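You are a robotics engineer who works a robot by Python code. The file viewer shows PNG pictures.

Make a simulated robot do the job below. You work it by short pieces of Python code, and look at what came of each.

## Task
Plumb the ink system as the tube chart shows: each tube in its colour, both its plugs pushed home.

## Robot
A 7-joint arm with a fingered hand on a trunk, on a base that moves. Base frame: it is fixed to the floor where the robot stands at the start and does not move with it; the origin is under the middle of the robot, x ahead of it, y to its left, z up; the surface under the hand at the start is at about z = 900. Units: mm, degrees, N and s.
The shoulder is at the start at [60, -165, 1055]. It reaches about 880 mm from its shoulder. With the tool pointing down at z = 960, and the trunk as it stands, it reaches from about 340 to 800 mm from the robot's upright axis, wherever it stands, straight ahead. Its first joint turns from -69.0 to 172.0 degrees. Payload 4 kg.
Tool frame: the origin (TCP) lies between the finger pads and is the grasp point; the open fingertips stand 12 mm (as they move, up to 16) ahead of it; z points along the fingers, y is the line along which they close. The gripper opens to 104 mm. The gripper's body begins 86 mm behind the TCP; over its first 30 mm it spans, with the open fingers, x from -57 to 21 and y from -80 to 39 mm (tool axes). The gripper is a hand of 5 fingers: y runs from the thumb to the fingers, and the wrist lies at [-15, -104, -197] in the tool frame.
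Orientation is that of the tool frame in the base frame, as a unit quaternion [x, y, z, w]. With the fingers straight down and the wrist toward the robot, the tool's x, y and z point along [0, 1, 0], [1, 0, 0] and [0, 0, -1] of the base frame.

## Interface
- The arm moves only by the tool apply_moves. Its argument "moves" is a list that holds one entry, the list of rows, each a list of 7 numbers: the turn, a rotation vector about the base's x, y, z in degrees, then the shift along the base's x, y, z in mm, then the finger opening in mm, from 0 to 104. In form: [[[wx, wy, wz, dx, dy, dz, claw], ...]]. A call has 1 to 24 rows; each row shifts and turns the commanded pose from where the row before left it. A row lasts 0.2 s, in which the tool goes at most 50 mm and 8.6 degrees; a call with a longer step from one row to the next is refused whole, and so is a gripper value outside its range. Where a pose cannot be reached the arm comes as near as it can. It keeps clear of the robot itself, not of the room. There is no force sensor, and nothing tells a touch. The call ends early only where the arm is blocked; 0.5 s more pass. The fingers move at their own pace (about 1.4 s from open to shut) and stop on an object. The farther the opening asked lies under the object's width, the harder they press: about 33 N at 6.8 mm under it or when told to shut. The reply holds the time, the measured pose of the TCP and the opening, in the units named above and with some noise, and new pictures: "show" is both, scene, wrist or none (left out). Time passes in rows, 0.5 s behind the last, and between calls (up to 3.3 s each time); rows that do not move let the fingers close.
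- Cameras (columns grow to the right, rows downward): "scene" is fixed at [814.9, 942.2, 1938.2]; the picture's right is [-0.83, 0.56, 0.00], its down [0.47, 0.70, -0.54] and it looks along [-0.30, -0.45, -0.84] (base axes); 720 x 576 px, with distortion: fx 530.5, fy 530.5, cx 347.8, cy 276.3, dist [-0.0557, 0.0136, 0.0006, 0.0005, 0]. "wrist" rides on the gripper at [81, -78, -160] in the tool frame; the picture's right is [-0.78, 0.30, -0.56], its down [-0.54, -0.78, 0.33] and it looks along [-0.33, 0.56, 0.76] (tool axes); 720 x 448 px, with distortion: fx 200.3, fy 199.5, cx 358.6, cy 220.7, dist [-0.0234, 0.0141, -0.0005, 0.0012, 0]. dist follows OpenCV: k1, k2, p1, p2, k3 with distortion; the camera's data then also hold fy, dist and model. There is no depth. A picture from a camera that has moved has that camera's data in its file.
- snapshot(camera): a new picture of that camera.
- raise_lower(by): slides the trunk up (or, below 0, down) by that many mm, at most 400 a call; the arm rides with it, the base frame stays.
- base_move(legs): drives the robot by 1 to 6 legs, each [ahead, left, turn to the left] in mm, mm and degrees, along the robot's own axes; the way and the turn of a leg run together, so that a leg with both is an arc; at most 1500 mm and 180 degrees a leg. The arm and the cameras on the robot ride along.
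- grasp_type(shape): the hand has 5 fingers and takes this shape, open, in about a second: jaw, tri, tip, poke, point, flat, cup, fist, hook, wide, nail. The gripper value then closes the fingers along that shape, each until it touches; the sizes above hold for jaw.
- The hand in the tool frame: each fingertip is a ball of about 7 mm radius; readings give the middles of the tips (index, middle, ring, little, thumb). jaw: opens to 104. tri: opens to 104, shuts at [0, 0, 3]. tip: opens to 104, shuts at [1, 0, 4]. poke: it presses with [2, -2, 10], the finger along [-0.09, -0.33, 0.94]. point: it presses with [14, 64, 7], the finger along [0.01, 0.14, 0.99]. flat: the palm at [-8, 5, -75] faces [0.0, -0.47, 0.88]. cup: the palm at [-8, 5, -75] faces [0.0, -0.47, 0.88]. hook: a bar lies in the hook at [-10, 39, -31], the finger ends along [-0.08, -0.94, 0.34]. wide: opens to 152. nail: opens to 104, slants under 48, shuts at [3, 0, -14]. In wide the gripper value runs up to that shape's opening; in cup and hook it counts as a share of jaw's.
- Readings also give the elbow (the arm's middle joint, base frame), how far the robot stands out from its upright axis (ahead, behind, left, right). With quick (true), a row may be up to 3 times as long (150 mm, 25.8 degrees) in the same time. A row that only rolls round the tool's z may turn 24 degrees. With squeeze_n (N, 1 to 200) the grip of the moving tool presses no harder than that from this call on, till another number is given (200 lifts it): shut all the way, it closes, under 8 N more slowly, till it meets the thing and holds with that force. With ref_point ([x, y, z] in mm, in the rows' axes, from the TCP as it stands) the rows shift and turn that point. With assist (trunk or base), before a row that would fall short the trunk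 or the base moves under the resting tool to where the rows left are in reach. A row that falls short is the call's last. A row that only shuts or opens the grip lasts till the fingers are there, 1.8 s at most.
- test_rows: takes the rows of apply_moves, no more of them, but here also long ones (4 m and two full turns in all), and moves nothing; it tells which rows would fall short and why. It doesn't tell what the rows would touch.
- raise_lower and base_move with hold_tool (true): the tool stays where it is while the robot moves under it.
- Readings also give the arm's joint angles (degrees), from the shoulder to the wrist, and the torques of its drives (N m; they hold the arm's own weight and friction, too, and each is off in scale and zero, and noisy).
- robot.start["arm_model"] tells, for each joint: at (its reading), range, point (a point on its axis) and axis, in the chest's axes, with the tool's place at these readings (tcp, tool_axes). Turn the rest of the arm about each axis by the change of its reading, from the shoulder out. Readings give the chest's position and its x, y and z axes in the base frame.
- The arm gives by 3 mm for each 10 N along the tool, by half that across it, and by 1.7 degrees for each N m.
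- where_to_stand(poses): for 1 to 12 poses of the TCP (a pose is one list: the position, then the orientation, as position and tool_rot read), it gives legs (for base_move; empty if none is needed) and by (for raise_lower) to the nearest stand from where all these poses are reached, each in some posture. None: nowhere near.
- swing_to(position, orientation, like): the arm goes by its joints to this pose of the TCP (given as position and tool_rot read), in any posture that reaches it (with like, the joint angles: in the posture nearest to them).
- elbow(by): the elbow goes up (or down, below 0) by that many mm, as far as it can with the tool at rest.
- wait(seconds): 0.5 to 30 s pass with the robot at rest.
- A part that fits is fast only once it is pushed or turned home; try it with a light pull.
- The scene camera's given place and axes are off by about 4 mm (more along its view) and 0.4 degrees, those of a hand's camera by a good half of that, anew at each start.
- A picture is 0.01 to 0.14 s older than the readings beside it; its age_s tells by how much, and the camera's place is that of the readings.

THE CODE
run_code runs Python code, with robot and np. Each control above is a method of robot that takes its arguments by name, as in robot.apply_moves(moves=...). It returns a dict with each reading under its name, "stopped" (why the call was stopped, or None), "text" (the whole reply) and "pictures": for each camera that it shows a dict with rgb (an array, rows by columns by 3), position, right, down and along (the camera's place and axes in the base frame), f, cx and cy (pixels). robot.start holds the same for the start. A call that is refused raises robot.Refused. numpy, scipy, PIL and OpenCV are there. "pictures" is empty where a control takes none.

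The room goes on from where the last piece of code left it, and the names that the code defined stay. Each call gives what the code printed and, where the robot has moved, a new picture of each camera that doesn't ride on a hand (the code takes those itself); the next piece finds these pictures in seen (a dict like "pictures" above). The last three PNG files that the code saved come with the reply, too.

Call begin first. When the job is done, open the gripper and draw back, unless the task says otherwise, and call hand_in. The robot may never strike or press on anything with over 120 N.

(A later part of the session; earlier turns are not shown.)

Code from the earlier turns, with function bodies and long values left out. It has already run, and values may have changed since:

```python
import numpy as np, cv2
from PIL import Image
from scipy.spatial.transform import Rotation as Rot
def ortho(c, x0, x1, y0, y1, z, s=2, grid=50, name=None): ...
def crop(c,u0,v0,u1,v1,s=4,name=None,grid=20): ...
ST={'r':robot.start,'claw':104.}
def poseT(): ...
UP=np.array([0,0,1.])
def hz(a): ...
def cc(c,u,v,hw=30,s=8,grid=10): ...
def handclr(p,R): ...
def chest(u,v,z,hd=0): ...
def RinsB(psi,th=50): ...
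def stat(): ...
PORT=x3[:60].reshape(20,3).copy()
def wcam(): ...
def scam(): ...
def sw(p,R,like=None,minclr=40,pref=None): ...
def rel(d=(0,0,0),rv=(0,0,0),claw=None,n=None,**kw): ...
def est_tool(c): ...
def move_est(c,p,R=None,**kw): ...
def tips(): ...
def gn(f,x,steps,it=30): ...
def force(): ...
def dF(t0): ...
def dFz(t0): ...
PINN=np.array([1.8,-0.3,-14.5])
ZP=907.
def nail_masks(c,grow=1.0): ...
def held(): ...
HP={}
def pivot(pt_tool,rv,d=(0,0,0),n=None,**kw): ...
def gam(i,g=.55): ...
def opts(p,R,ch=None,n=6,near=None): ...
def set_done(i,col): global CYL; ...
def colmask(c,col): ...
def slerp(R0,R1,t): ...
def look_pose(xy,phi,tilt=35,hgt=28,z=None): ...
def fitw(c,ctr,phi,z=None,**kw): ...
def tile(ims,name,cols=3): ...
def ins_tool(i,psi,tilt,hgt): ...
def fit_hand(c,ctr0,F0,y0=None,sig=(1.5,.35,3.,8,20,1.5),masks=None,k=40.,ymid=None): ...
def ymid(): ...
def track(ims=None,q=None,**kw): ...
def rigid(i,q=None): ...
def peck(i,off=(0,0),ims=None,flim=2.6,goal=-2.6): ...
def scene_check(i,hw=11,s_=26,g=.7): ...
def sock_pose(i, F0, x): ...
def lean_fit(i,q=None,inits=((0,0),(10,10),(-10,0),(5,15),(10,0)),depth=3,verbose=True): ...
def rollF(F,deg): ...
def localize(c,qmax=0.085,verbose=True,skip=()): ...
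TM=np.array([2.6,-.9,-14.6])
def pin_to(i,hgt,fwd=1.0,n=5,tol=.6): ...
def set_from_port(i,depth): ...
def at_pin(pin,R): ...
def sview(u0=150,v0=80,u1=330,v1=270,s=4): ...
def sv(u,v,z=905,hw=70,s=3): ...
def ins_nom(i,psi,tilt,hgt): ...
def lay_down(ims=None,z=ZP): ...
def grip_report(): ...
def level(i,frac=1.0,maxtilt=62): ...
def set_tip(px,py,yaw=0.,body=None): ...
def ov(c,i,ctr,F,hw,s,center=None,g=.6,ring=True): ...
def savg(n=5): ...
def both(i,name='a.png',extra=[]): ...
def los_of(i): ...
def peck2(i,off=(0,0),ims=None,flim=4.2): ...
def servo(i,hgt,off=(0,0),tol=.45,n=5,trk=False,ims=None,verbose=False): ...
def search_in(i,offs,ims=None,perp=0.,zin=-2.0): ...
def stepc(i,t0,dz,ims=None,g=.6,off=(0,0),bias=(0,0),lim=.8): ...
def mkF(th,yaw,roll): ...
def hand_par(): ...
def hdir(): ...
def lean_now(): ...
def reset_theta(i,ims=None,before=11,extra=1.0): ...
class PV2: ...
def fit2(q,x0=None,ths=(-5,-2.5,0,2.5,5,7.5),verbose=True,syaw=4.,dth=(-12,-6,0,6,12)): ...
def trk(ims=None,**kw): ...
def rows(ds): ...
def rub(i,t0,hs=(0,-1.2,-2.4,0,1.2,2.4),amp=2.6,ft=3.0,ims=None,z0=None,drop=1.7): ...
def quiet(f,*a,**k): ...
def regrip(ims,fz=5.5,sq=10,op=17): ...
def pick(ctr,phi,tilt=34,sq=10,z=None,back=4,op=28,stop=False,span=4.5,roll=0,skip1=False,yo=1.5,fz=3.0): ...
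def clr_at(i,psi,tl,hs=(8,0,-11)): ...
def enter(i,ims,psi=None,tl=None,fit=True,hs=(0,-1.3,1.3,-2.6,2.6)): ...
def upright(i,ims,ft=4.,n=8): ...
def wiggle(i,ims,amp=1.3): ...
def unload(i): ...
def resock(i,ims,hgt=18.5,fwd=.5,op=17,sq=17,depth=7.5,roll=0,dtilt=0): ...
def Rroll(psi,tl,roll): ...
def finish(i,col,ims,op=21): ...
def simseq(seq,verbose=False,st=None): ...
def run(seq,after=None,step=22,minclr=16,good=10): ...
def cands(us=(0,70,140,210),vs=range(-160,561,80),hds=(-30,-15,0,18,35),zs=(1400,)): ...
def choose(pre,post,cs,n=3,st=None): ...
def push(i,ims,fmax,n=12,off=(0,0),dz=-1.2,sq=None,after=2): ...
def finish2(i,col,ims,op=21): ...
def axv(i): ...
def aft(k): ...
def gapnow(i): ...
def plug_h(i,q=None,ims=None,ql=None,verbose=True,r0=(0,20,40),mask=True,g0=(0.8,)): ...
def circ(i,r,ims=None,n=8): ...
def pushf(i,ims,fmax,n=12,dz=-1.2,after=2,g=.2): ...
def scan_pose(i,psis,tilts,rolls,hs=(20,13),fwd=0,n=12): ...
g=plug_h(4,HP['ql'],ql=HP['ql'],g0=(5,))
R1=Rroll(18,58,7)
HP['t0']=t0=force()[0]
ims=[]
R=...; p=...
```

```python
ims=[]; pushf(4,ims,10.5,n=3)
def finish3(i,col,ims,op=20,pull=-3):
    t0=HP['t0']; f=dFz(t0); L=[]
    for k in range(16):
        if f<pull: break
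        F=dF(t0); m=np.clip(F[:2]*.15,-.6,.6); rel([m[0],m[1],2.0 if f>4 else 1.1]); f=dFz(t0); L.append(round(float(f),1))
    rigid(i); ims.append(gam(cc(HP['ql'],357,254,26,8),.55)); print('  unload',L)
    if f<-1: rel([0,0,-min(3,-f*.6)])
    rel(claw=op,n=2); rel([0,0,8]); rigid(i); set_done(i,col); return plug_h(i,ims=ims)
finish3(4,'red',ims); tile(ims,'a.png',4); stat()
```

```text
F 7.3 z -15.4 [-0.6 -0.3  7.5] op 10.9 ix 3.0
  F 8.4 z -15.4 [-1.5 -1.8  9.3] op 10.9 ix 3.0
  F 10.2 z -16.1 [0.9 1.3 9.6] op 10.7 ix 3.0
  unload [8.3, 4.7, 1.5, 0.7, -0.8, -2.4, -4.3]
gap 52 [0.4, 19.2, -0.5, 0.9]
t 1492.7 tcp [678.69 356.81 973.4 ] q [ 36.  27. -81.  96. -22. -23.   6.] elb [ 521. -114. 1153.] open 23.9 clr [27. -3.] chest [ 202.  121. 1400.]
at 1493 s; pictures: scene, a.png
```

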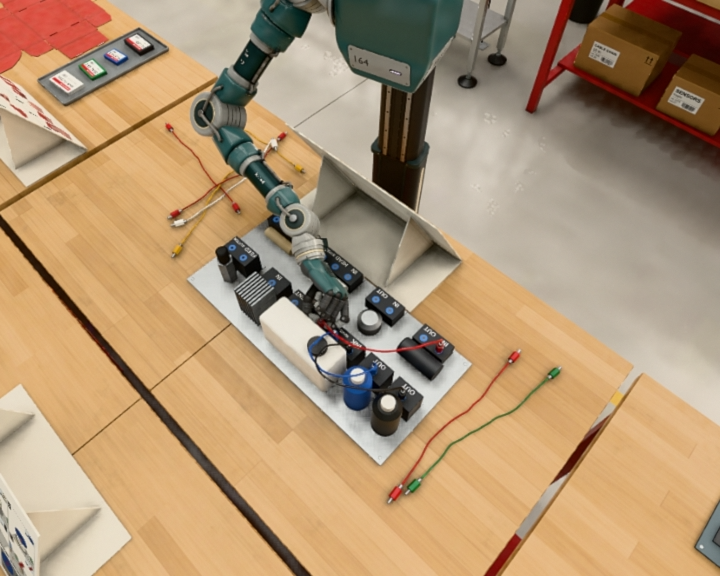

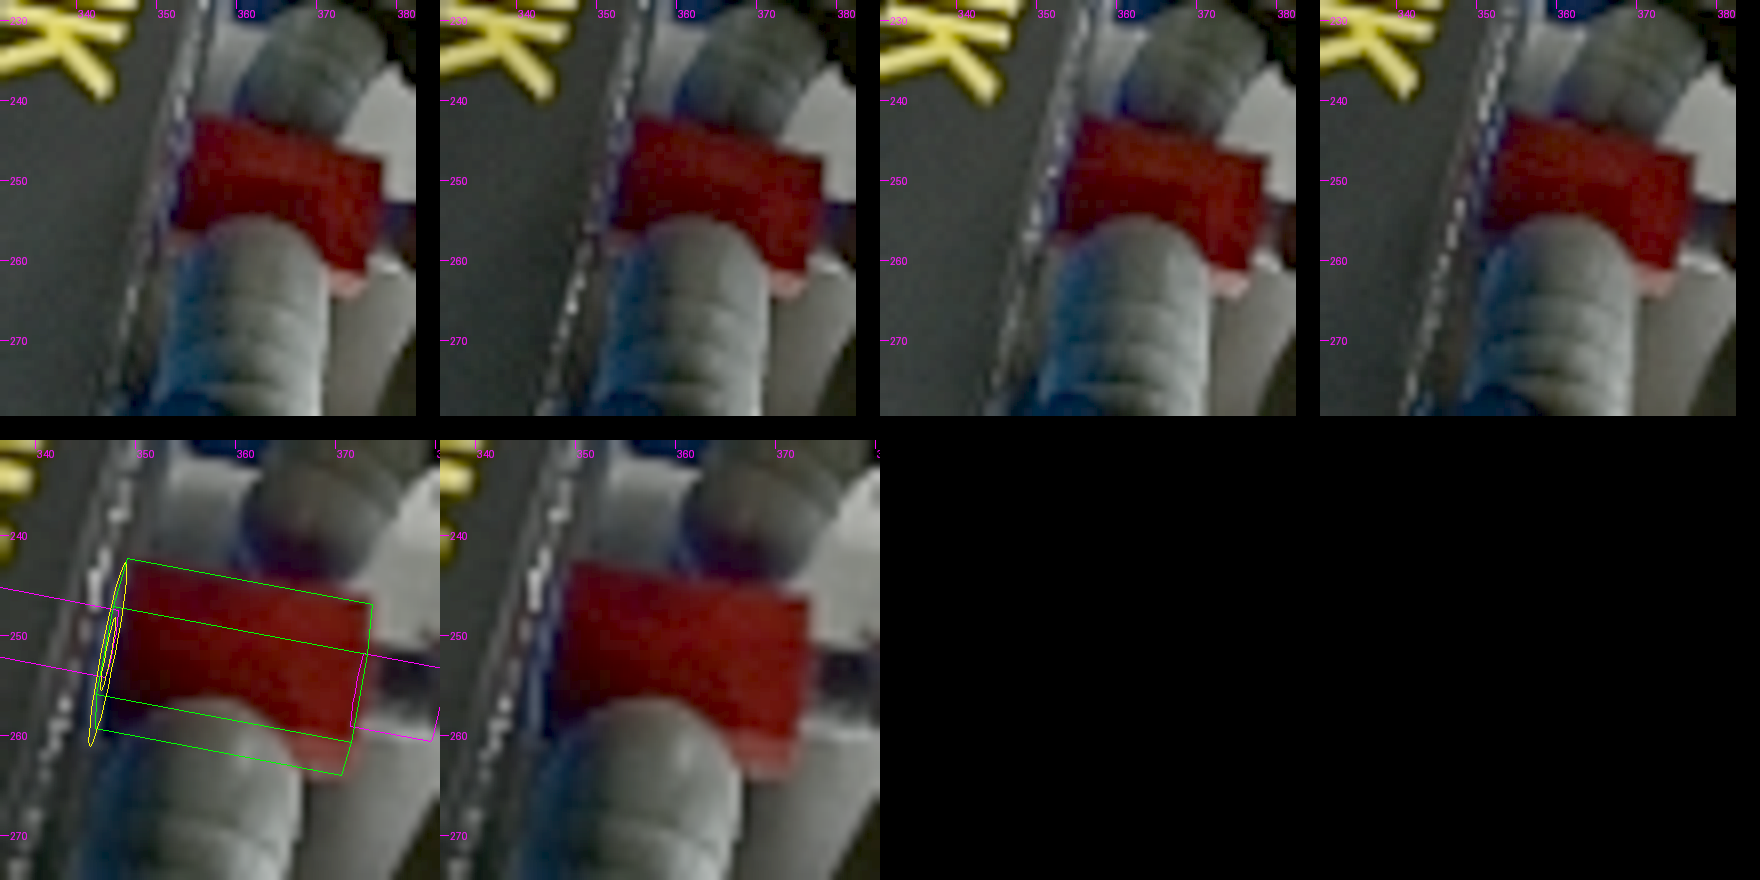

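```python
rel(-hdir()*7+[0,0,1],n=2); rel(-hdir()*8+[0,0,6],n=2); ims=[]; plug_h(4,ims=ims); plug_h(3,ims=ims,mask=False)
p,R=est_tool(wcam()); pin=p+R@PINN; print(pin)
seq=[at_pin(pin+[-5,-2,22],RinsB(18,50)),at_pin([635,335,1060],RinsB(18,32)),at_pin([625,330,1150],RinsB(18,15))]
print(simseq(seq,verbose=True)[0]); ok=run(seq)
s=savg(); ims.append(ortho(s,330,880,560,880,903,1.5,50)); tile(ims,'a.png',5)
```

```text
gap 52 [0.2, 24.4, 0.5, -0.1]
gap 100 [0.8, 39.3, 0.4, -0.0]
[663.32 342.01 985.99]
   [ 658.  340. 1008.] q[ 53.  28. -94. 104.   1. -35.   1.] clr 78 fing 10 marg 40 j6 35 err 0.0 score 23.5
   [ 635.  335. 1060.] q[  71.   28. -100.  109.   36.  -38.   -2.] clr 55 fing 27 marg 35 j6 37 err 0.0 score 23.2
   [ 625.  330. 1150.] q[  88.   28. -100.  109.   79.  -41.  -15.] clr 64 fing 91 marg 34 j6 39 err 0.0 score 23.3
23.647000522612792
t 1502.9 tcp [ 630.11  333.01 1136.  ] q [ 85.  28. -96. 110.  77. -44. -14.] elb [ 634.  -92. 1372.] open 21.0 clr [128. 150.] chest [ 210.  119. 1399.]
at 1503 s; pictures: scene, a.png
```

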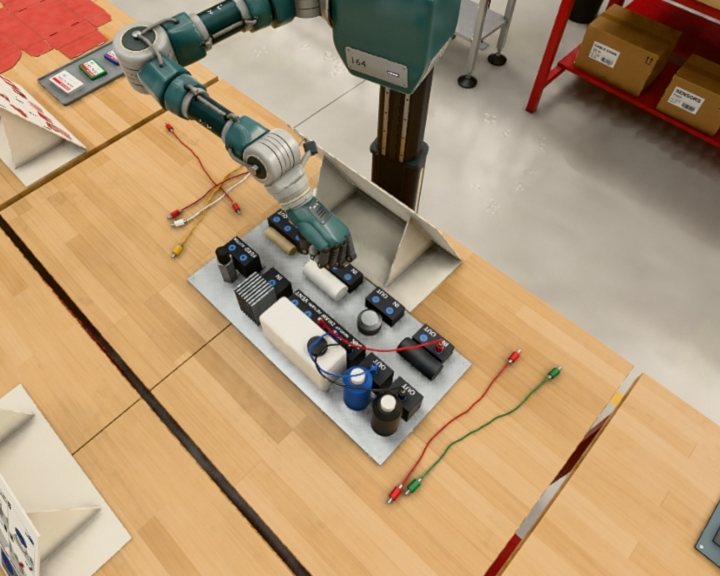

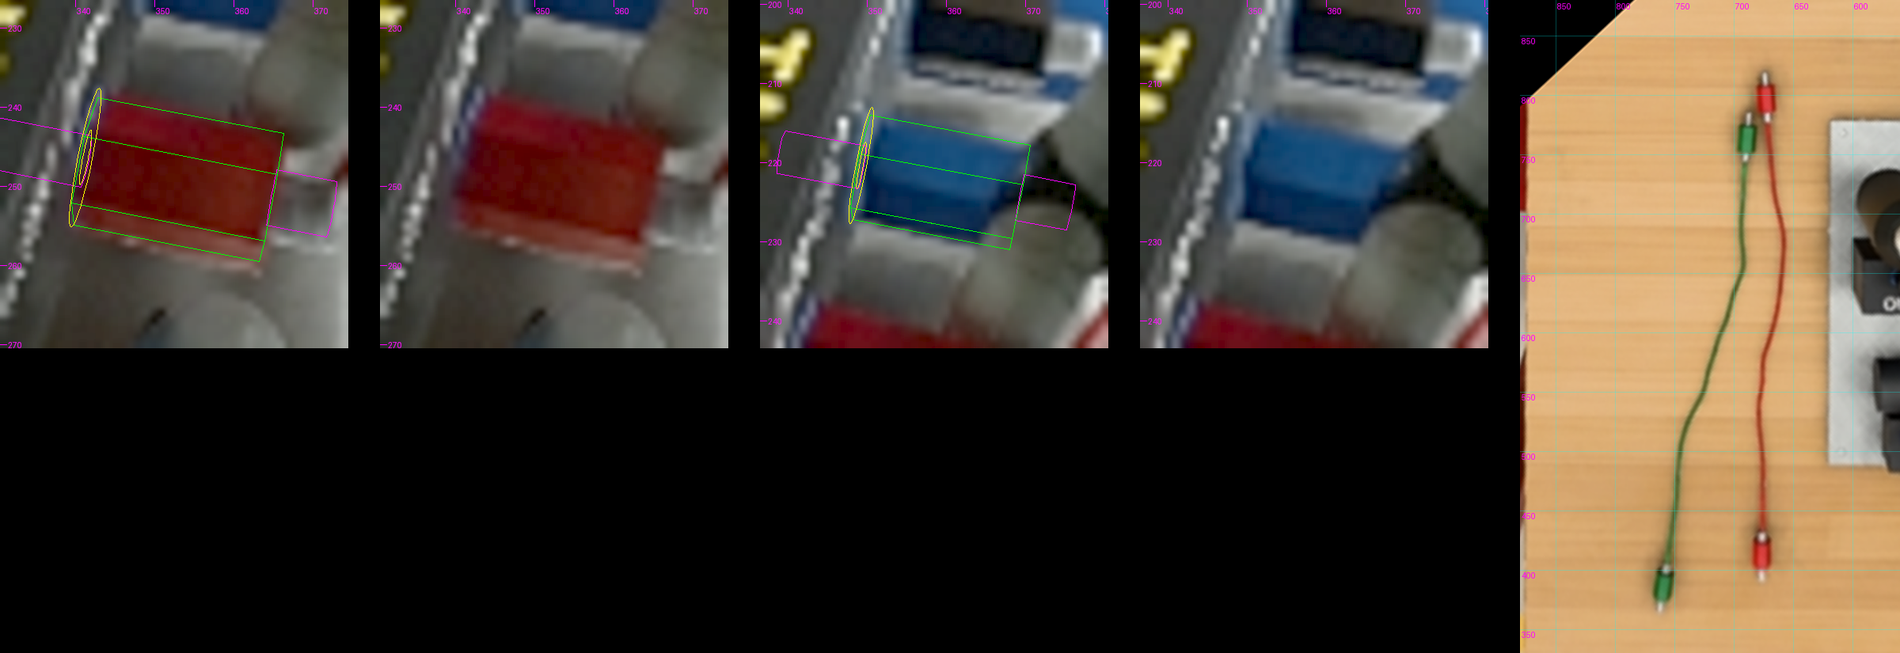

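```python
lp=look_pose([798,674],3,33)
for ch in [(80,555,1400,35),(150,555,1400,35),(210,555,1400,35),(210,555,1400,15),(210,555,1300,35)]:
    print(ch); opts(*lp,ch=chest(*ch),n=3)
```

```text
(80, 555, 1400, 35)
   [  67.   13. -117.   32. -121.   77.   -6.] [ 505.  583. 1261.] marg 30.0 clr 107.0
   [  66.   13. -111.   32. -127.   78.   -7.] [ 504.  578. 1256.] marg 30.0 clr 101.0
   [  64.   14. -105.   32. -132.   79.   -8.] [ 502.  574. 1249.] marg 30.0 clr 94.0
(150, 555, 1400, 35)
   [  68.   21. -114.   57. -128.   88.    8.] [ 595.  541. 1272.] marg 27.0 clr 116.0
   [  71.   19. -120.   57. -123.   85.   10.] [ 597.  550. 1284.] marg 27.0 clr 126.0
   [  65.   21. -107.   57. -133.   90.    6.] [ 592.  533. 1260.] marg 25.0 clr 106.0
(210, 555, 1400, 35)
   [  73.   20. -124.   70. -120.   89.   21.] [ 662.  548. 1295.] marg 23.0 clr 131.0
   [  70.   22. -118.   70. -125.   92.   19.] [ 660.  537. 1282.] marg 23.0 clr 131.0
   [  67.   23. -112.   70. -130.   95.   17.] [ 657.  526. 1267.] marg 20.0 clr 128.0
(210, 555, 1400, 15)
   [  63.   -2. -108.   51. -139.   94.    3.] [ 588.  521. 1239.] marg 21.0 clr 87.0
   [  65.   -3. -113.   51. -134.   92.    5.] [ 592.  526. 1250.] marg 20.0 clr 96.0
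   [  60.   -2. -103.   51. -145.   95.    1.] [ 583.  516. 1228.] marg 19.0 clr 78.0
(210, 555, 1300, 35)
   [  87.   25. -127.   85. -113.   95.   22.] [ 683.  531. 1274.] marg 20.0 clr 73.0
   [  84.   27. -120.   85. -117.   99.   20.] [ 683.  518. 1257.] marg 16.0 clr 68.0
   [  91.   22. -132.   85.   71.  -91. -157.] [ 680.  545. 1291.] marg 15.0 clr 79.0
at 1503 s; pictures: none, as the robot has not moved
```

```python
S1=[at_pin([640,400,1230],RinsB(10,12))]; S2=[at_pin([680,620,1230],RinsB(10,12))]
c1=choose(S1,S2,cands(us=(60,120),vs=(320,400,480),hds=(14,25,35)),n=3)
seq=S1+[c1]+S2+[('b',120,555,35,1400)]; print(simseq(seq)[0]); ok=run(seq)
if ok:
    rel(claw=40,n=1); ok=sw(lp[0]+[-40,30,190],lp[1],like=[80,20,-117,60,-120,90,8])
if ok: ok=run([(lp[0]+[0,0,60],lp[1]),lp])
q=wcam(); tile([cc(q,360,255,60,5)],'a.png',1)
```

```text
pre 23.9 [(24.0, (60, 400, 14, 1400)), (24.0, (60, 480, 14, 1400)), (23.9, (60, 320, 25, 1400))]
23.905092693355527
t 1521.4 tcp [ 681.99  623.53 1216.2 ] q [ 85.  78. -82. 110. 103. -56. -41.] elb [ 527.  234. 1397.] open 21.0 clr [176. 201.] chest [ 127.  550. 1404.]
swing to [  92.   24. -117.   79. -113.  102.    9.] clr [175. 115.]
t 1527.7 tcp [ 759.88  716.98 1110.8 ] q [  94.   25. -119.   81. -111.  102.    9.] elb [ 597.  530. 1408.] open 39.1 clr [183. 140.] chest [ 127.  553. 1391.]
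t 1531.9 tcp [797.3  684.87 921.4 ] q [  72.   16. -125.   51. -118.   82.    7.] elb [ 568.  563. 1287.] open 39.1 clr [80. 28.] chest [ 127.  553. 1397.]
at 1532 s; pictures: scene, a.png
```

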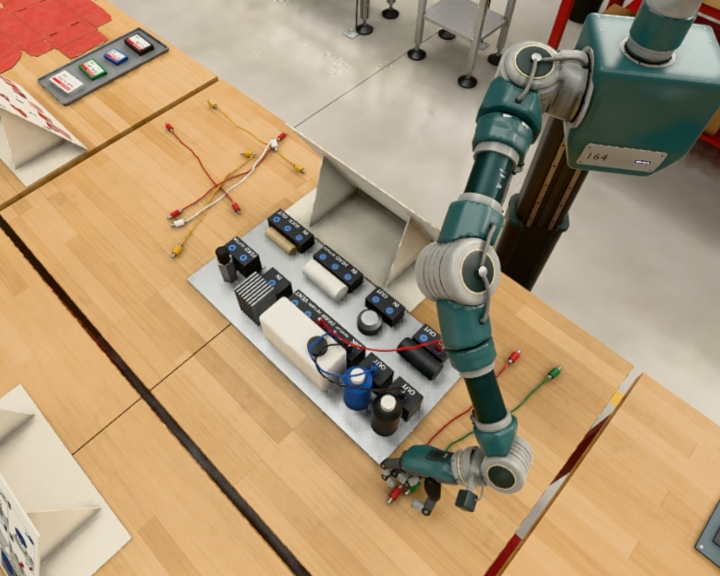

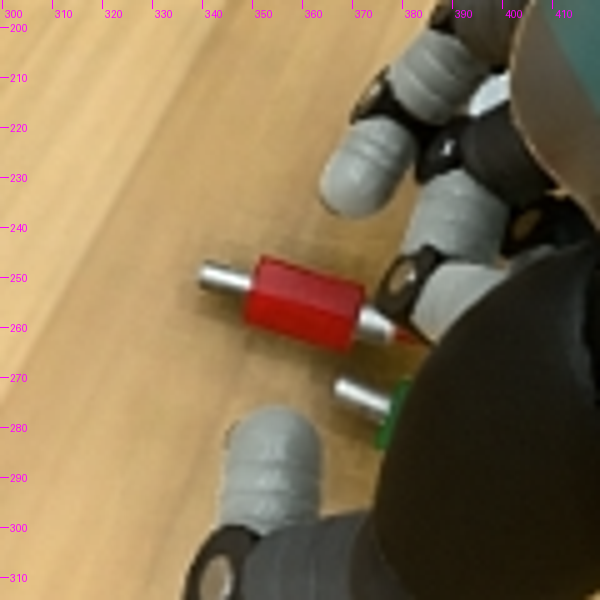

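```python
ok=pick(np.array([798,674,ZP]),3,tilt=33,roll=0,yo=0,fz=4.5,back=3.0); print(ok)
```

```text
fit1 [796.71 675.38   3.49   2.95] 8.2
fit2 [795.59 675.81   3.64   3.36] 8.0
touch [-0.2 -0.3 -0.3  0.1  0.7  1.9  3.3  5.4] pin [794.15 676.69 907.51]
fit3 [797.52 675.17   1.52   2.23] 9.8 in tool [  4.74   1.58 -11.93]
(10.2, [3.1, 11.4, -14.0], [3.0, -13.8, -16.6])
(8.9, [3.6, 11.6, -13.0], [3.3, -14.0, -15.2])
  fit2 [(63, -5.0, 48), (58, -2.5, 49), (53, 0.0, 53), (49, 2.5, 59), (44, 5.0, 70), (41, 7.5, 85)]
  grip: along 3.4 shallow 1.1 theta 59.4 yaw -3.1 off flats 17
     tip [24.49 -2.39 -0.37]
True
at 1544 s; pictures: scene, pk.png
```

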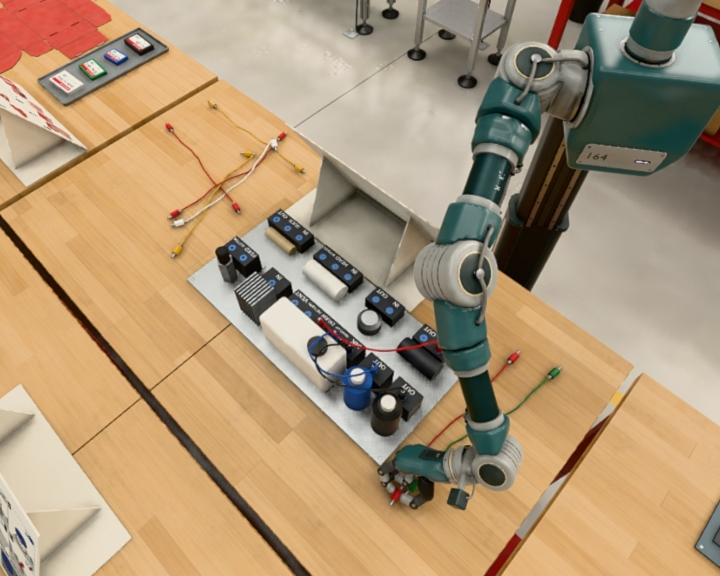

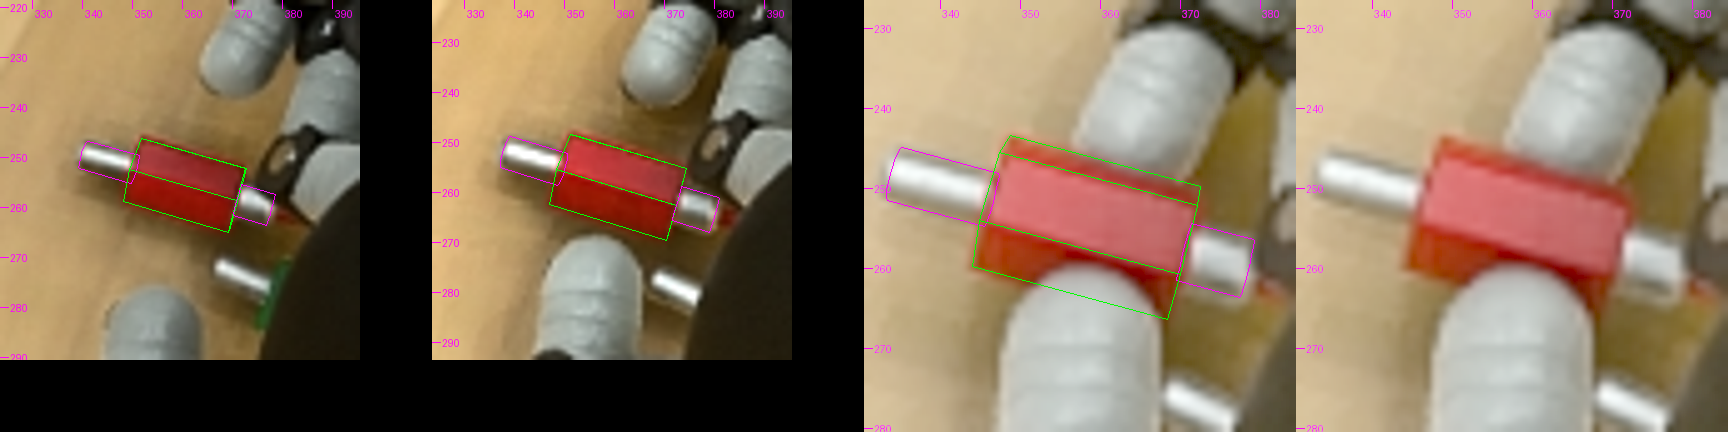

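```python
rel(claw=0,squeeze_n=14,n=1)
Ra=poseT()[1]; Rb=RinsB(70,50)
pre=[at_pin([770,680,990],Ra),at_pin([680,690,1070],slerp(Ra,Rb,.2)),at_pin([610,680,1100],slerp(Ra,Rb,.42))]
post=[at_pin([540,630,1110],slerp(Ra,Rb,.72)),at_pin([500,555,1085],Rb),at_pin([512,520,1030],Rb),ins_tool(11,70,55,24)]
c1=choose(pre,post+[ins_tool(11,70,55,-11)],cands(us=(0,70,140),vs=(400,450,500,555),hds=(18,35)),n=4)
print(simseq(pre+[c1]+post,verbose=True)[0])
for ps in (55,62,70,78,86): clr_at(11,ps,55,hs=(-11,))
```

```text
pre 23.7 [(12.3, (70, 500, 35, 1400)), (12.3, (70, 450, 35, 1400)), (12.1, (140, 500, 35, 1400)), (12.1, (140, 450, 35, 1400))]
   [770. 680. 990.] q[  80.   23. -125.   69. -118.   88.   11.] clr 77 fing 34 marg 22 j6 82 err 0.0 score 23.3
   [ 680.  690. 1070.] q[  88.   34. -112.   89. -100.   95.   27.] clr 112 fing 43 marg 20 j6 90 err 0.0 score 23.3
   [ 610.  680. 1100.] q[  87.   47. -101.  103.  -85.   88.   42.] clr 171 fing 99 marg 21 j6 88 err 0.0 score 23.3
   ('b', 70, 500, 35, 1400) q[  86.   37. -100.   84.  -83.   89.   33.] clr 163 fing 0 marg 26 j6 88 err 0.0 score 23.3
   [ 540.  630. 1110.] q[ 77.  63. -91. 105. -68.  66.  46.] clr 144 fing 143 marg 28 j6 66 err 0.0 score 23.4
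   [ 500.  555. 1085.] q[ 57.  85. -90. 115. -33.  39.  18.] clr 39 fing 113 marg 29 j6 39 err 0.1 score 18.6
   [ 512.  520. 1030.] q[ 51.  84. -93. 106. -24.  42.   2.] clr 43 fing 66 marg 33 j6 40 err 0.0 score 20.7
   [528. 518. 991.] q[ 46.  78. -93.  97. -13.  45. -14.] clr 52 fing 31 marg 47 j6 45 err 0.1 score 23.2
19.004572194247604
   55 55 -11 fing [5, 2, 8, 27, 32, 27, 25, 35, 48, 50, 66, 50, 3, 21, 26, 36, 42] rest 15.0 chart 37.0 21
   62 55 -11 fing [5, 2, 8, 28, 31, 28, 25, 37, 50, 50, 68, 50, 3, 20, 24, 36, 42] rest 15.0 chart 57.0 22
   70 55 -11 fing [5, 2, 9, 28, 30, 28, 25, 40, 52, 51, 70, 50, 3, 19, 23, 37, 43] rest 16.0 chart 80.0 21
   78 55 -11 fing [5, 1, 9, 28, 29, 28, 25, 43, 53, 51, 72, 49, 3, 19, 22, 37, 43] rest 18.0 chart 92.0 17
   86 55 -11 fing [5, 1, 9, 26, 28, 28, 25, 44, 55, 52, 72, 49, 3, 19, 22, 37, 42] rest 18.0 chart 100.0 16
at 1544 s; pictures: scene
```

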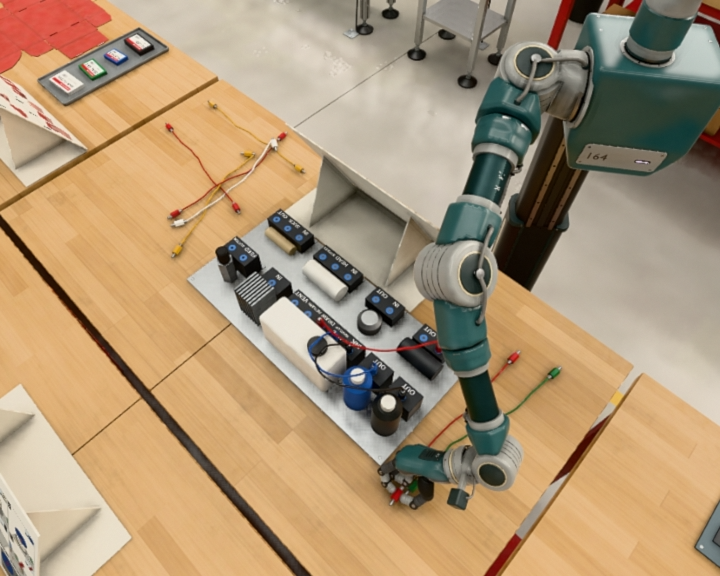

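```python
Rb=RinsB(77,50)
post=[at_pin([540,630,1110],slerp(Ra,Rb,.72)),at_pin([505,555,1085],Rb),at_pin([516,520,1030],Rb),ins_tool(11,75,56,24)]
ims=[]
def aft(k):
    if k in (2,4,5): ims.append(crop(scam(),380,280,600,500,2))
    print(k,ST['r']['opening'],end='; '); return held()
ok=run(pre+[('b',70,480,35,1400)]+post,after=aft)
q=trk(ims); print(rigid(11,q),lean_now()); tile(ims,'a.png',3); Image.fromarray(q['rgb']).resize((1440,896)).save('w.png')
```

```text
0 9.1; 1 8.8; 2 8.8; 3 8.8; 4 8.8; 5 8.3; 6 8.2; 7 8.2; t 1561.7 tcp [530.58 528.09 984.2 ] q [ 43.  75. -87.  95. -21.  47.  -9.] elb [ 458.  148. 1320.] open 8.2 clr [54. 35.] chest [  72.  471. 1399.]
  fit2 [(76, -5.0, 101), (72, -2.5, 95), (67, 0.0, 96), (63, 2.5, 105), (57, 5.0, 111), (52, 7.5, 119)]
  grip: along 4.3 shallow 1.2 theta 69.6 yaw -1.0 off flats 11
     tip [27.39 -1.95 -3.86]
[-2.19 -6.43 23.51] 13.517254274979738
at 1562 s; pictures: scene, a.png, w.png
```

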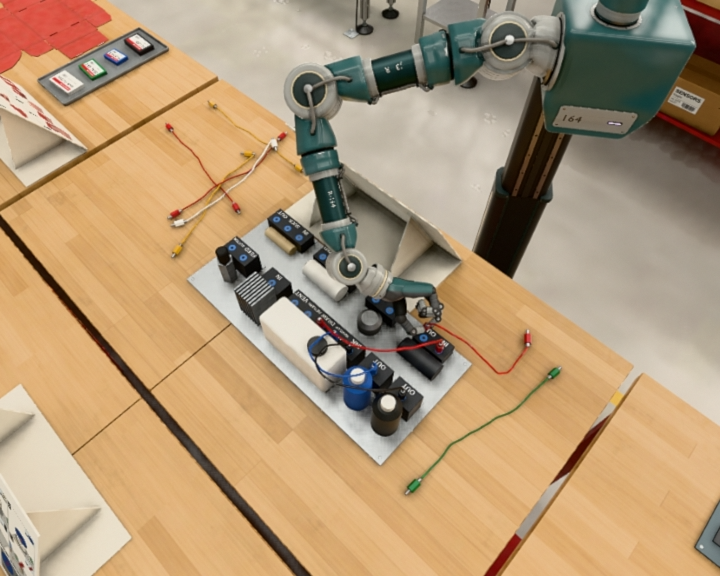

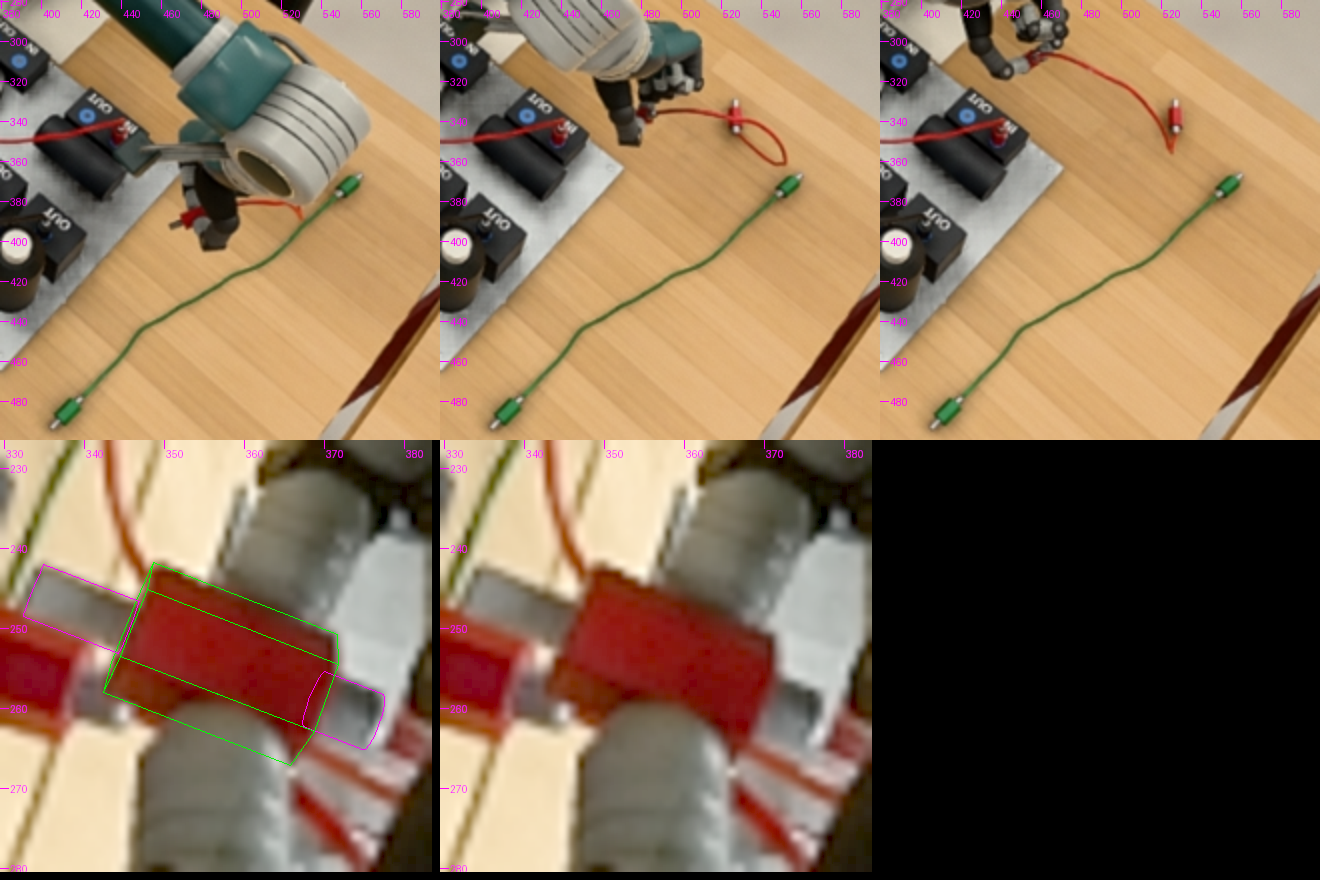

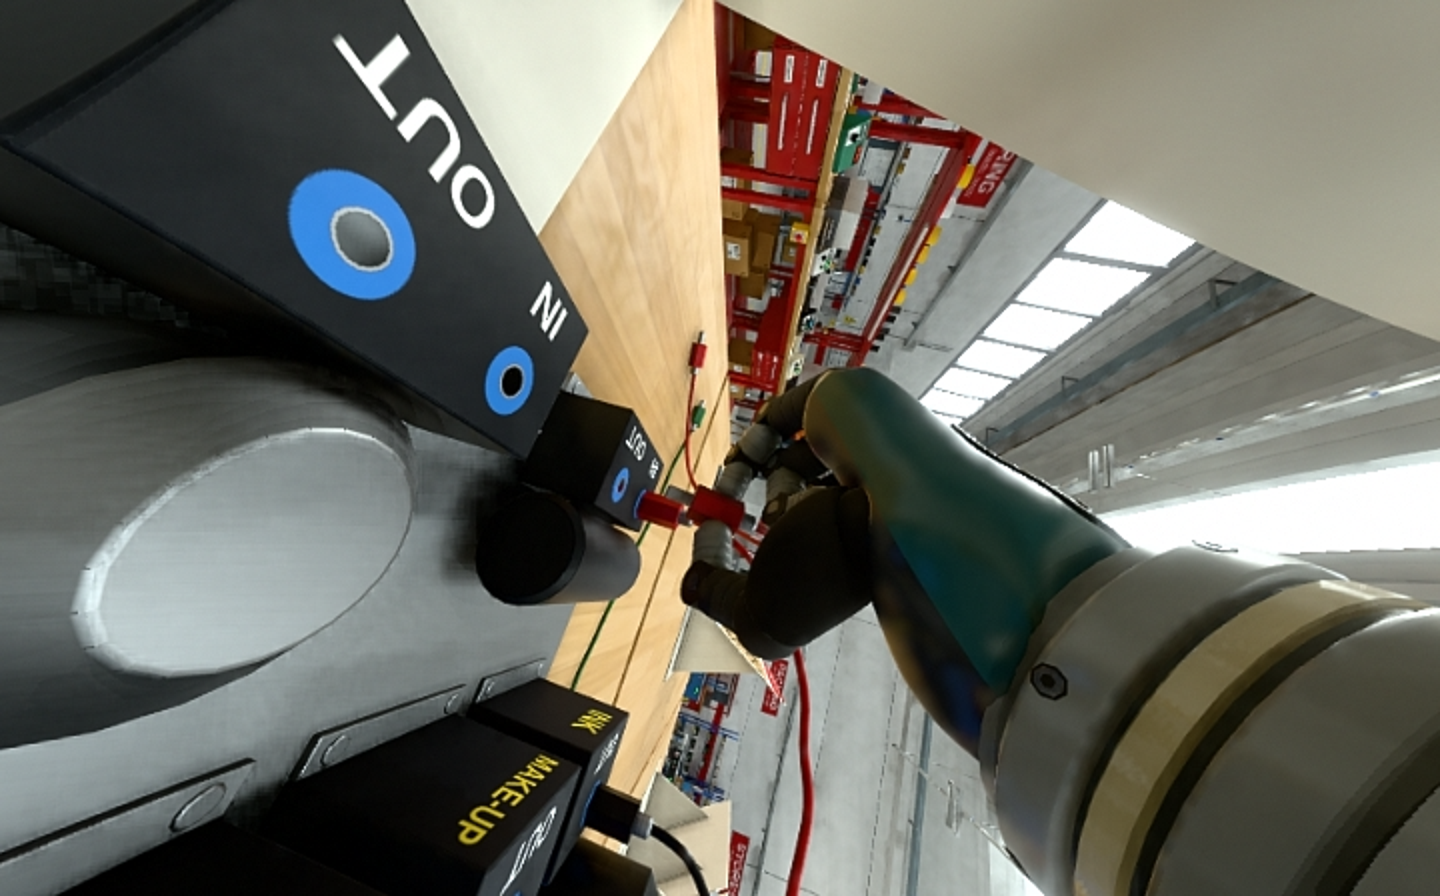

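```python
def enter2(i,ims,h0=-.8,hs=(-1.2,-2.4,-3.6,-4.8),amp=2.4):
    servo(i,7,h0*hdir()[:2],tol=.9,n=5); print('  ',rigid(i),'lean',round(lean_now(),1))
    d,f=peck2(i,h0*hdir()[:2],ims,flim=2.8)
    if d[2]<-3.0: print('IN by peck'); return True
    return rub(i,HP['t0'],hs=hs,ims=ims,z0=min(d[2]+(f-3)*.3,-.4),amp=amp)
ims=[]; ok=enter2(11,ims); print(ok); tile(ims,'a.png',5)
```

```text
[-0.49 -1.04  7.34] lean 13.5
  peck: contact los -0.9 perp -0.3 z 0.1 | end z -1.2 F 5.1
  rub h -1.2 (at -0.7, y 0.5) z -1.5 F 4.3
  rub h -2.4 (at -2.0, y 0.2) z -1.3 F 2.9
  rub h -3.6 (at -4.4, y 0.4) z -0.9 F 3.8
  rub h -4.8 (at -3.9, y -0.6) z -1.2 F 3.0
False
at 1579 s; pictures: scene, a.png
```

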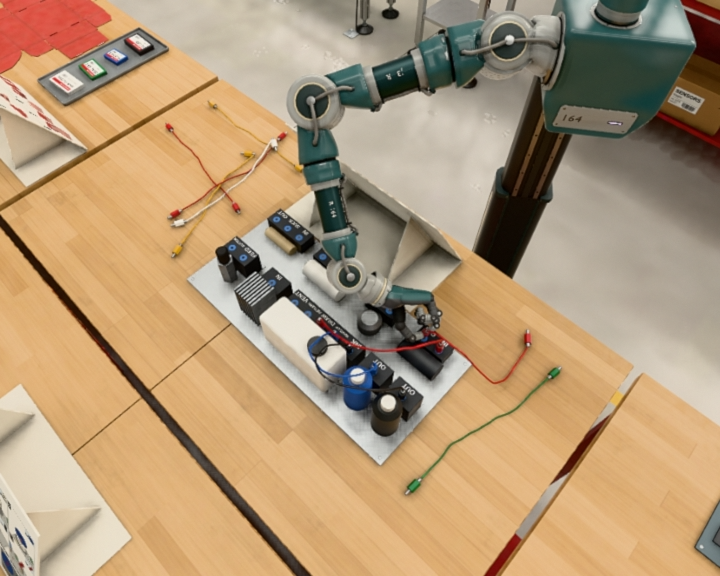

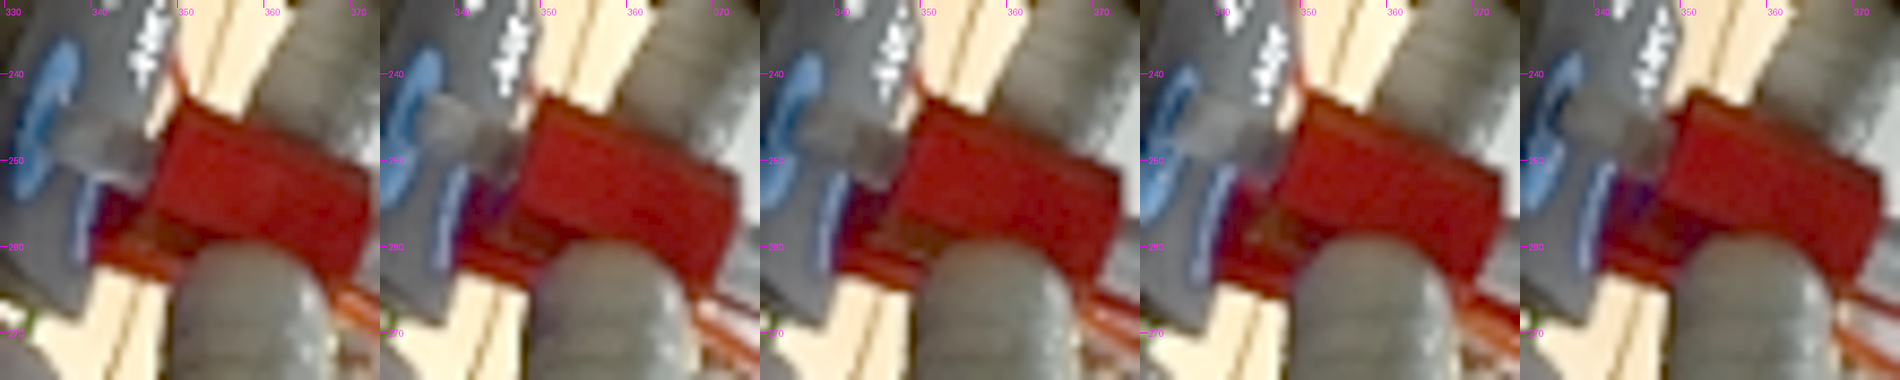

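```python
rel([0,0,6]); rel([0,0,12]); ims=[]; q=trk(ims); print(rigid(11,q),lean_now(),tips())
p,R=HP['p'],HP['R']; c_=p+R@HP['c']; F_=R@HP['F']; s=savg(); ims+=[ov(s,11,c_,F_,16,13,c_,.8),ov(s,11,c_,None,16,13,c_,.8,ring=False)]; tile(ims,'a.png',4)
```

```text
fit2 [(83, -5.0, 101), (78, -2.5, 95), (73, 0.0, 92), (69, 2.5, 95), (64, 5.0, 105), (58, 7.5, 112)]
  grip: along 3.0 shallow 1.0 theta 73.4 yaw 0.2 off flats 7
     tip [26.93 -1.56 -6.14]
[-0.91 -7.33 17.64] 17.46925120741385 (8.4, [3.0, 9.9, -14.1], [3.7, -13.5, -15.1])
at 1582 s; pictures: scene, a.png
```

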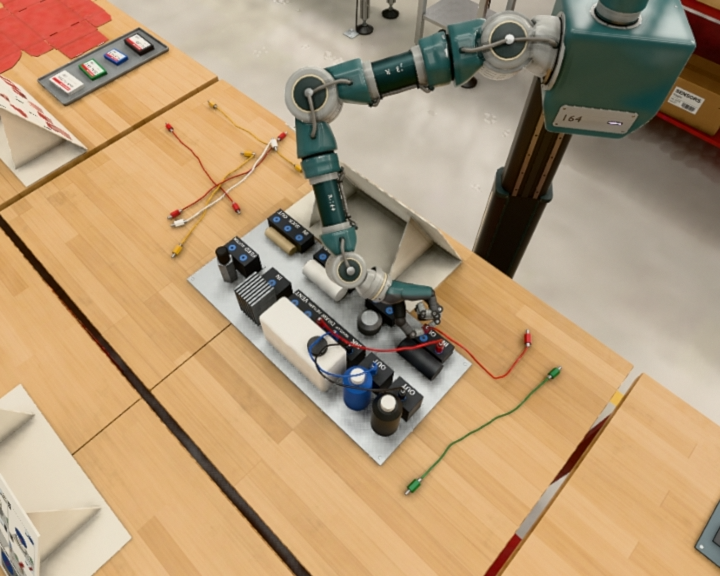

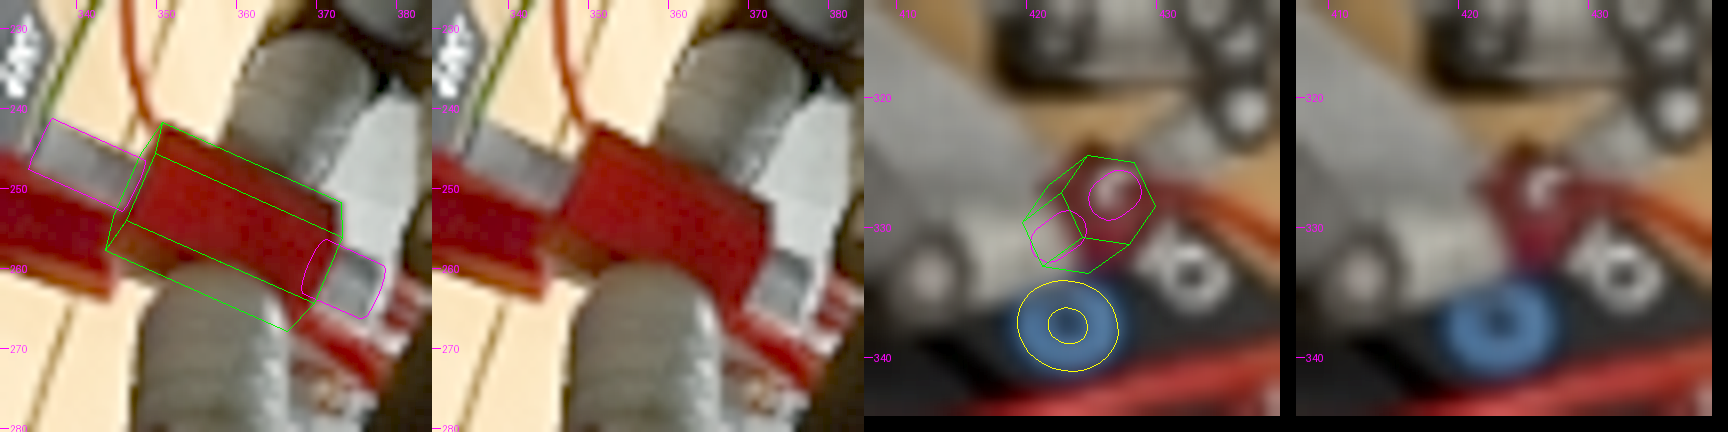

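```python
for ps in (75,80): clr_at(11,ps,61,hs=(0,-5))
def enter3(i,ims,h0=2.0,n=7,amp=1.5,ft=2.6,st=.9):
    h=hdir(); y=np.cross(UP,h)
    servo(i,7,h0*h[:2],tol=.9,n=5); print('  ',rigid(i),'lean',round(lean_now(),1))
    d,f=peck2(i,h0*h[:2],ims,flim=2.2); t0=HP['t0']; z0=min(d[2]+(f-ft)*.3,0)
    if d[2]<-3.0: print('IN by peck'); return True
    for k in range(n):
        e=-st*h-np.clip(d@y,-1,1)*y*.5; dz=np.clip((f-ft)*.6,-1.2,1.2)
        rows([e*.5+dz*UP,y*amp,e*.5,-y*amp,-y*amp,0*y,y*amp]); d=rigid(i); f=dFz(t0)
        if f<ft-1: rel([0,0,-min(2,(ft-f)*.8)]); d=rigid(i); f=dFz(t0)
        print('  h %.1f y %.1f z %.1f F %.1f'%(d@h,d@y,d[2],f)); ims.append(gam(cc(HP['ql'],354,254,22,9),.55))
        if d[2]<z0-1.8: return True
    return False
move_est(wcam(),*ins_tool(11,78,61,12)); rel()
ims=[]; ok=enter3(11,ims); print(ok); tile(ims,'a.png',4)
```

```text
75 61 0 fing [15, 11, 18, 33, 34, 37, 34, 49, 62, 60, 79, 56, 12, 27, 29, 40, 47] rest 11.0 chart 88.0 17
   75 61 -5 fing [10, 6, 13, 29, 29, 32, 29, 45, 58, 56, 74, 51, 7, 22, 24, 36, 42] rest 7.0 chart 87.0 17
   80 61 0 fing [15, 11, 18, 33, 34, 37, 34, 50, 63, 60, 79, 56, 12, 27, 28, 40, 46] rest 13.0 chart 93.0 17
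   80 61 -5 fing [10, 6, 13, 29, 29, 32, 29, 47, 59, 56, 74, 51, 7, 22, 23, 36, 42] rest 9.0 chart 92.0 17
   [0.83 1.58 6.77] lean 12.1
  peck: contact los 2.7 perp 0.5 z -2.0 | end z -2.9 F 3.9
  h 2.2 y 1.0 z -2.6 F 3.0
  h 0.5 y 1.0 z -2.2 F 2.1
  h -0.0 y 0.8 z -2.2 F 2.5
  h -0.4 y -0.5 z -2.1 F 2.4
  h -2.2 y -0.1 z -2.5 F 2.0
  h -3.1 y 0.3 z -2.0 F 2.0
  h -3.5 y -0.3 z -3.0 F 3.2
False
at 1605 s; pictures: scene, a.png
```

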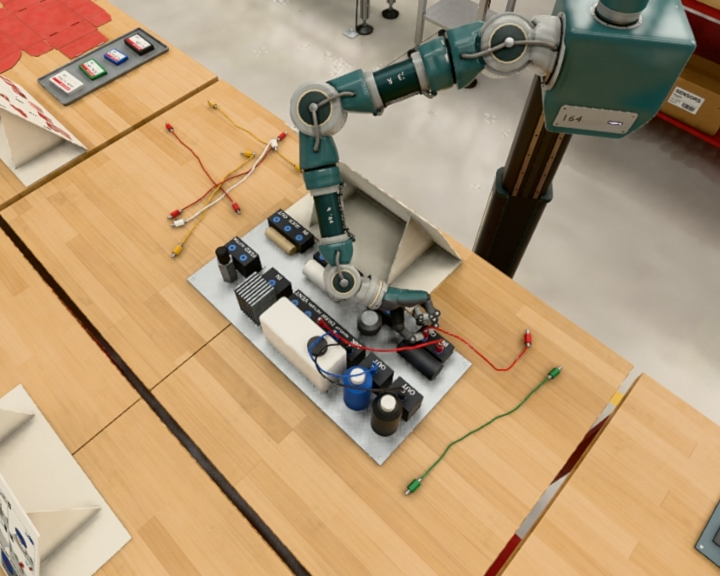

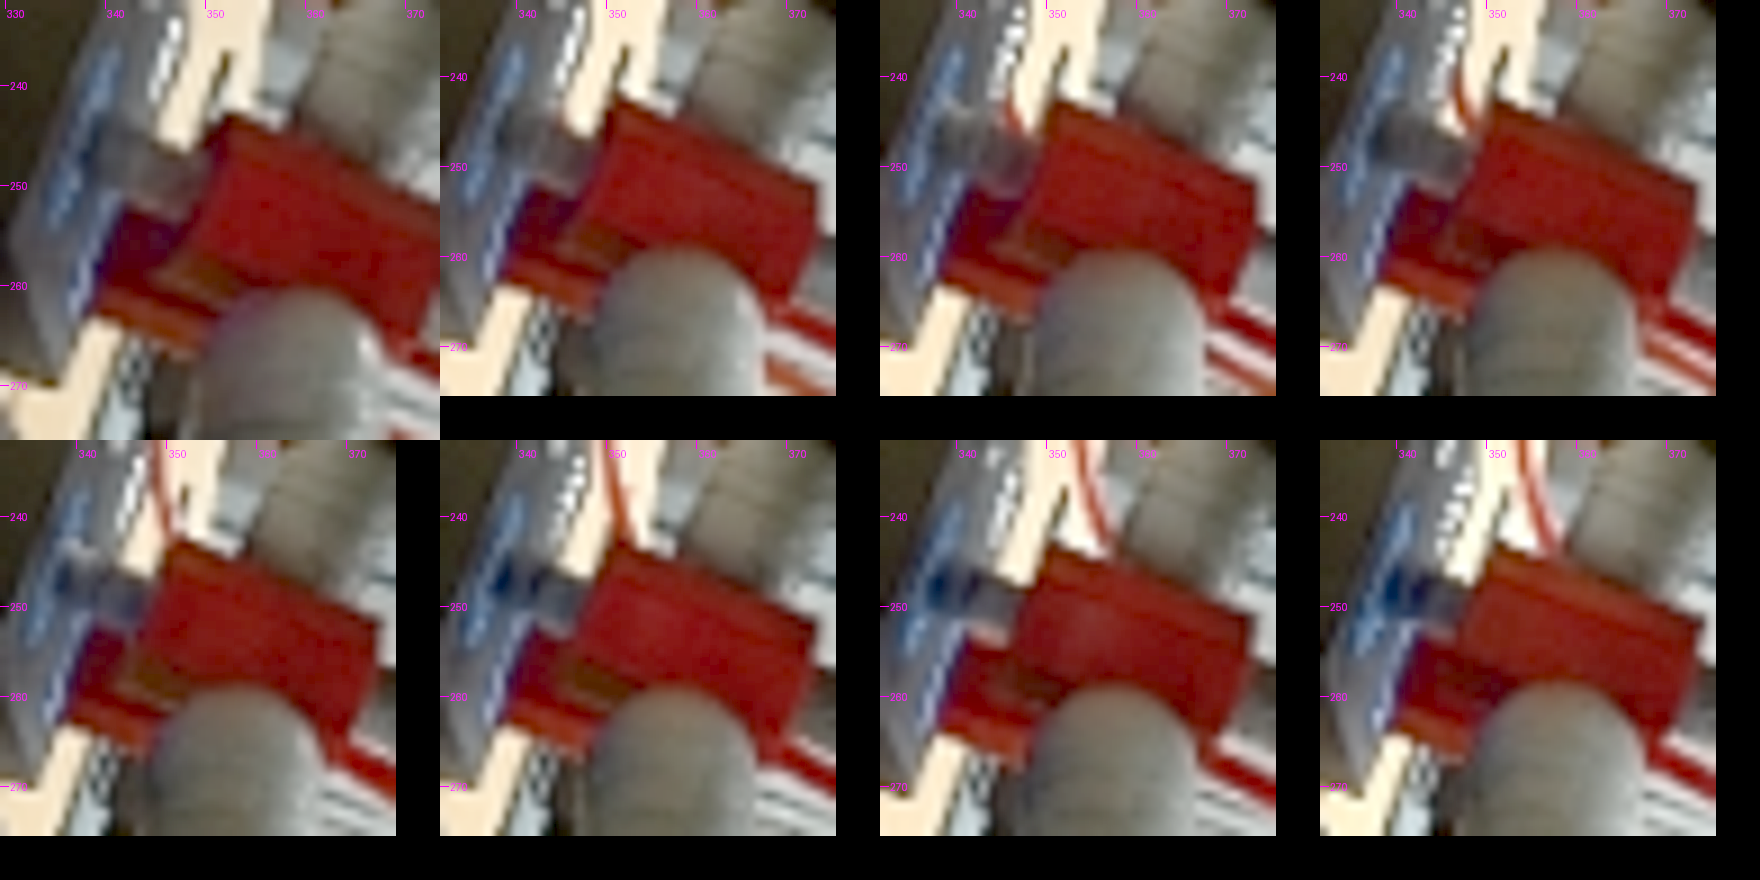

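```python
TF={}
def tiltfit(i,g0=None,ims=None):
    ql=HP['ql']; l=los_of(i)*[1,1,0]; l/=np.linalg.norm(l); pe=np.cross(UP,l); m,mi=nail_masks(ql); F0=np.array([[0,0,-1.],[1,0,0],[0,-1,0]]).T
    def ps(x):
        a=UP+np.radians(x[1])*pe+np.radians(x[2])*l; a/=np.linalg.norm(a)
        R1=Rot.from_rotvec(np.cross(UP,a)).as_matrix()@Rot.from_rotvec([0,0,x[3]],degrees=True).as_matrix()
        return PORT[i]+x[4]*pe+(11+x[0])*a,R1@F0
    c=[]
    st=[TF[i]] if i in TF and g0 is None else [np.array([g0,0,0,r,0.]) for r in (0,20,40)]
    if i in TF and g0 is None: st+= [TF[i]-[2.5,0,0,0,0]]
    for x in st:
        for band in (4,2):
            pv=PV2(ql,*ps(x),mask=m,band=band); x,rr=gn(lambda x:np.r_[pv.res(*ps(x)),x[4]*100,x[2]*10],x,[.4,1,2,3,.3],it=8)
        c.append(((rr**2).mean(),x))
    e,x=min(c,key=lambda t:t[0]); TF[i]=x; HP['pe']=pe
    if ims is not None: ims.append(ov(ql,i,*ps(x),22,9,center=PORT[i]+15*UP,ring=False,g=.55))
    return x,e
ims=[]; t0=HP['t0']; x,e=tiltfit(11,8.5,ims); print(x.round(1),round(e))
for k in range(6):
    f,d=quiet(stepc,11,t0,-1.0,None,g=.4); x,e=tiltfit(11,ims=ims); print('F %.1f z %.1f'%(f,d),x.round(1),round(e),dF(t0).round(1))
    if f>7: break
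tile(ims,'a.png',4)
```

```text
[ 8.3 -1.5  1.4 10.2  0. ] 78
F 3.9 z -3.3 [ 8.   0.1  1.4  9.7 -0. ] 73 [0.6 2.2 2.1]
F 5.8 z -4.1 [ 7.4  1.8  1.6 11.2  0.3] 88 [0.7 2.5 3.8]
F 5.0 z -5.3 [ 6.2  0.5  1.3 10.1  0.1] 92 [0.4 2.1 3.2]
F 5.6 z -5.3 [ 6.2  0.3  1.1 10.6  0.2] 95 [-0.4  1.8  4.3]
F 7.6 z -6.5 [ 5.3  1.   1.2 10.7  0.2] 88 [0. 2. 6.]
at 1608 s; pictures: scene, a.png
```

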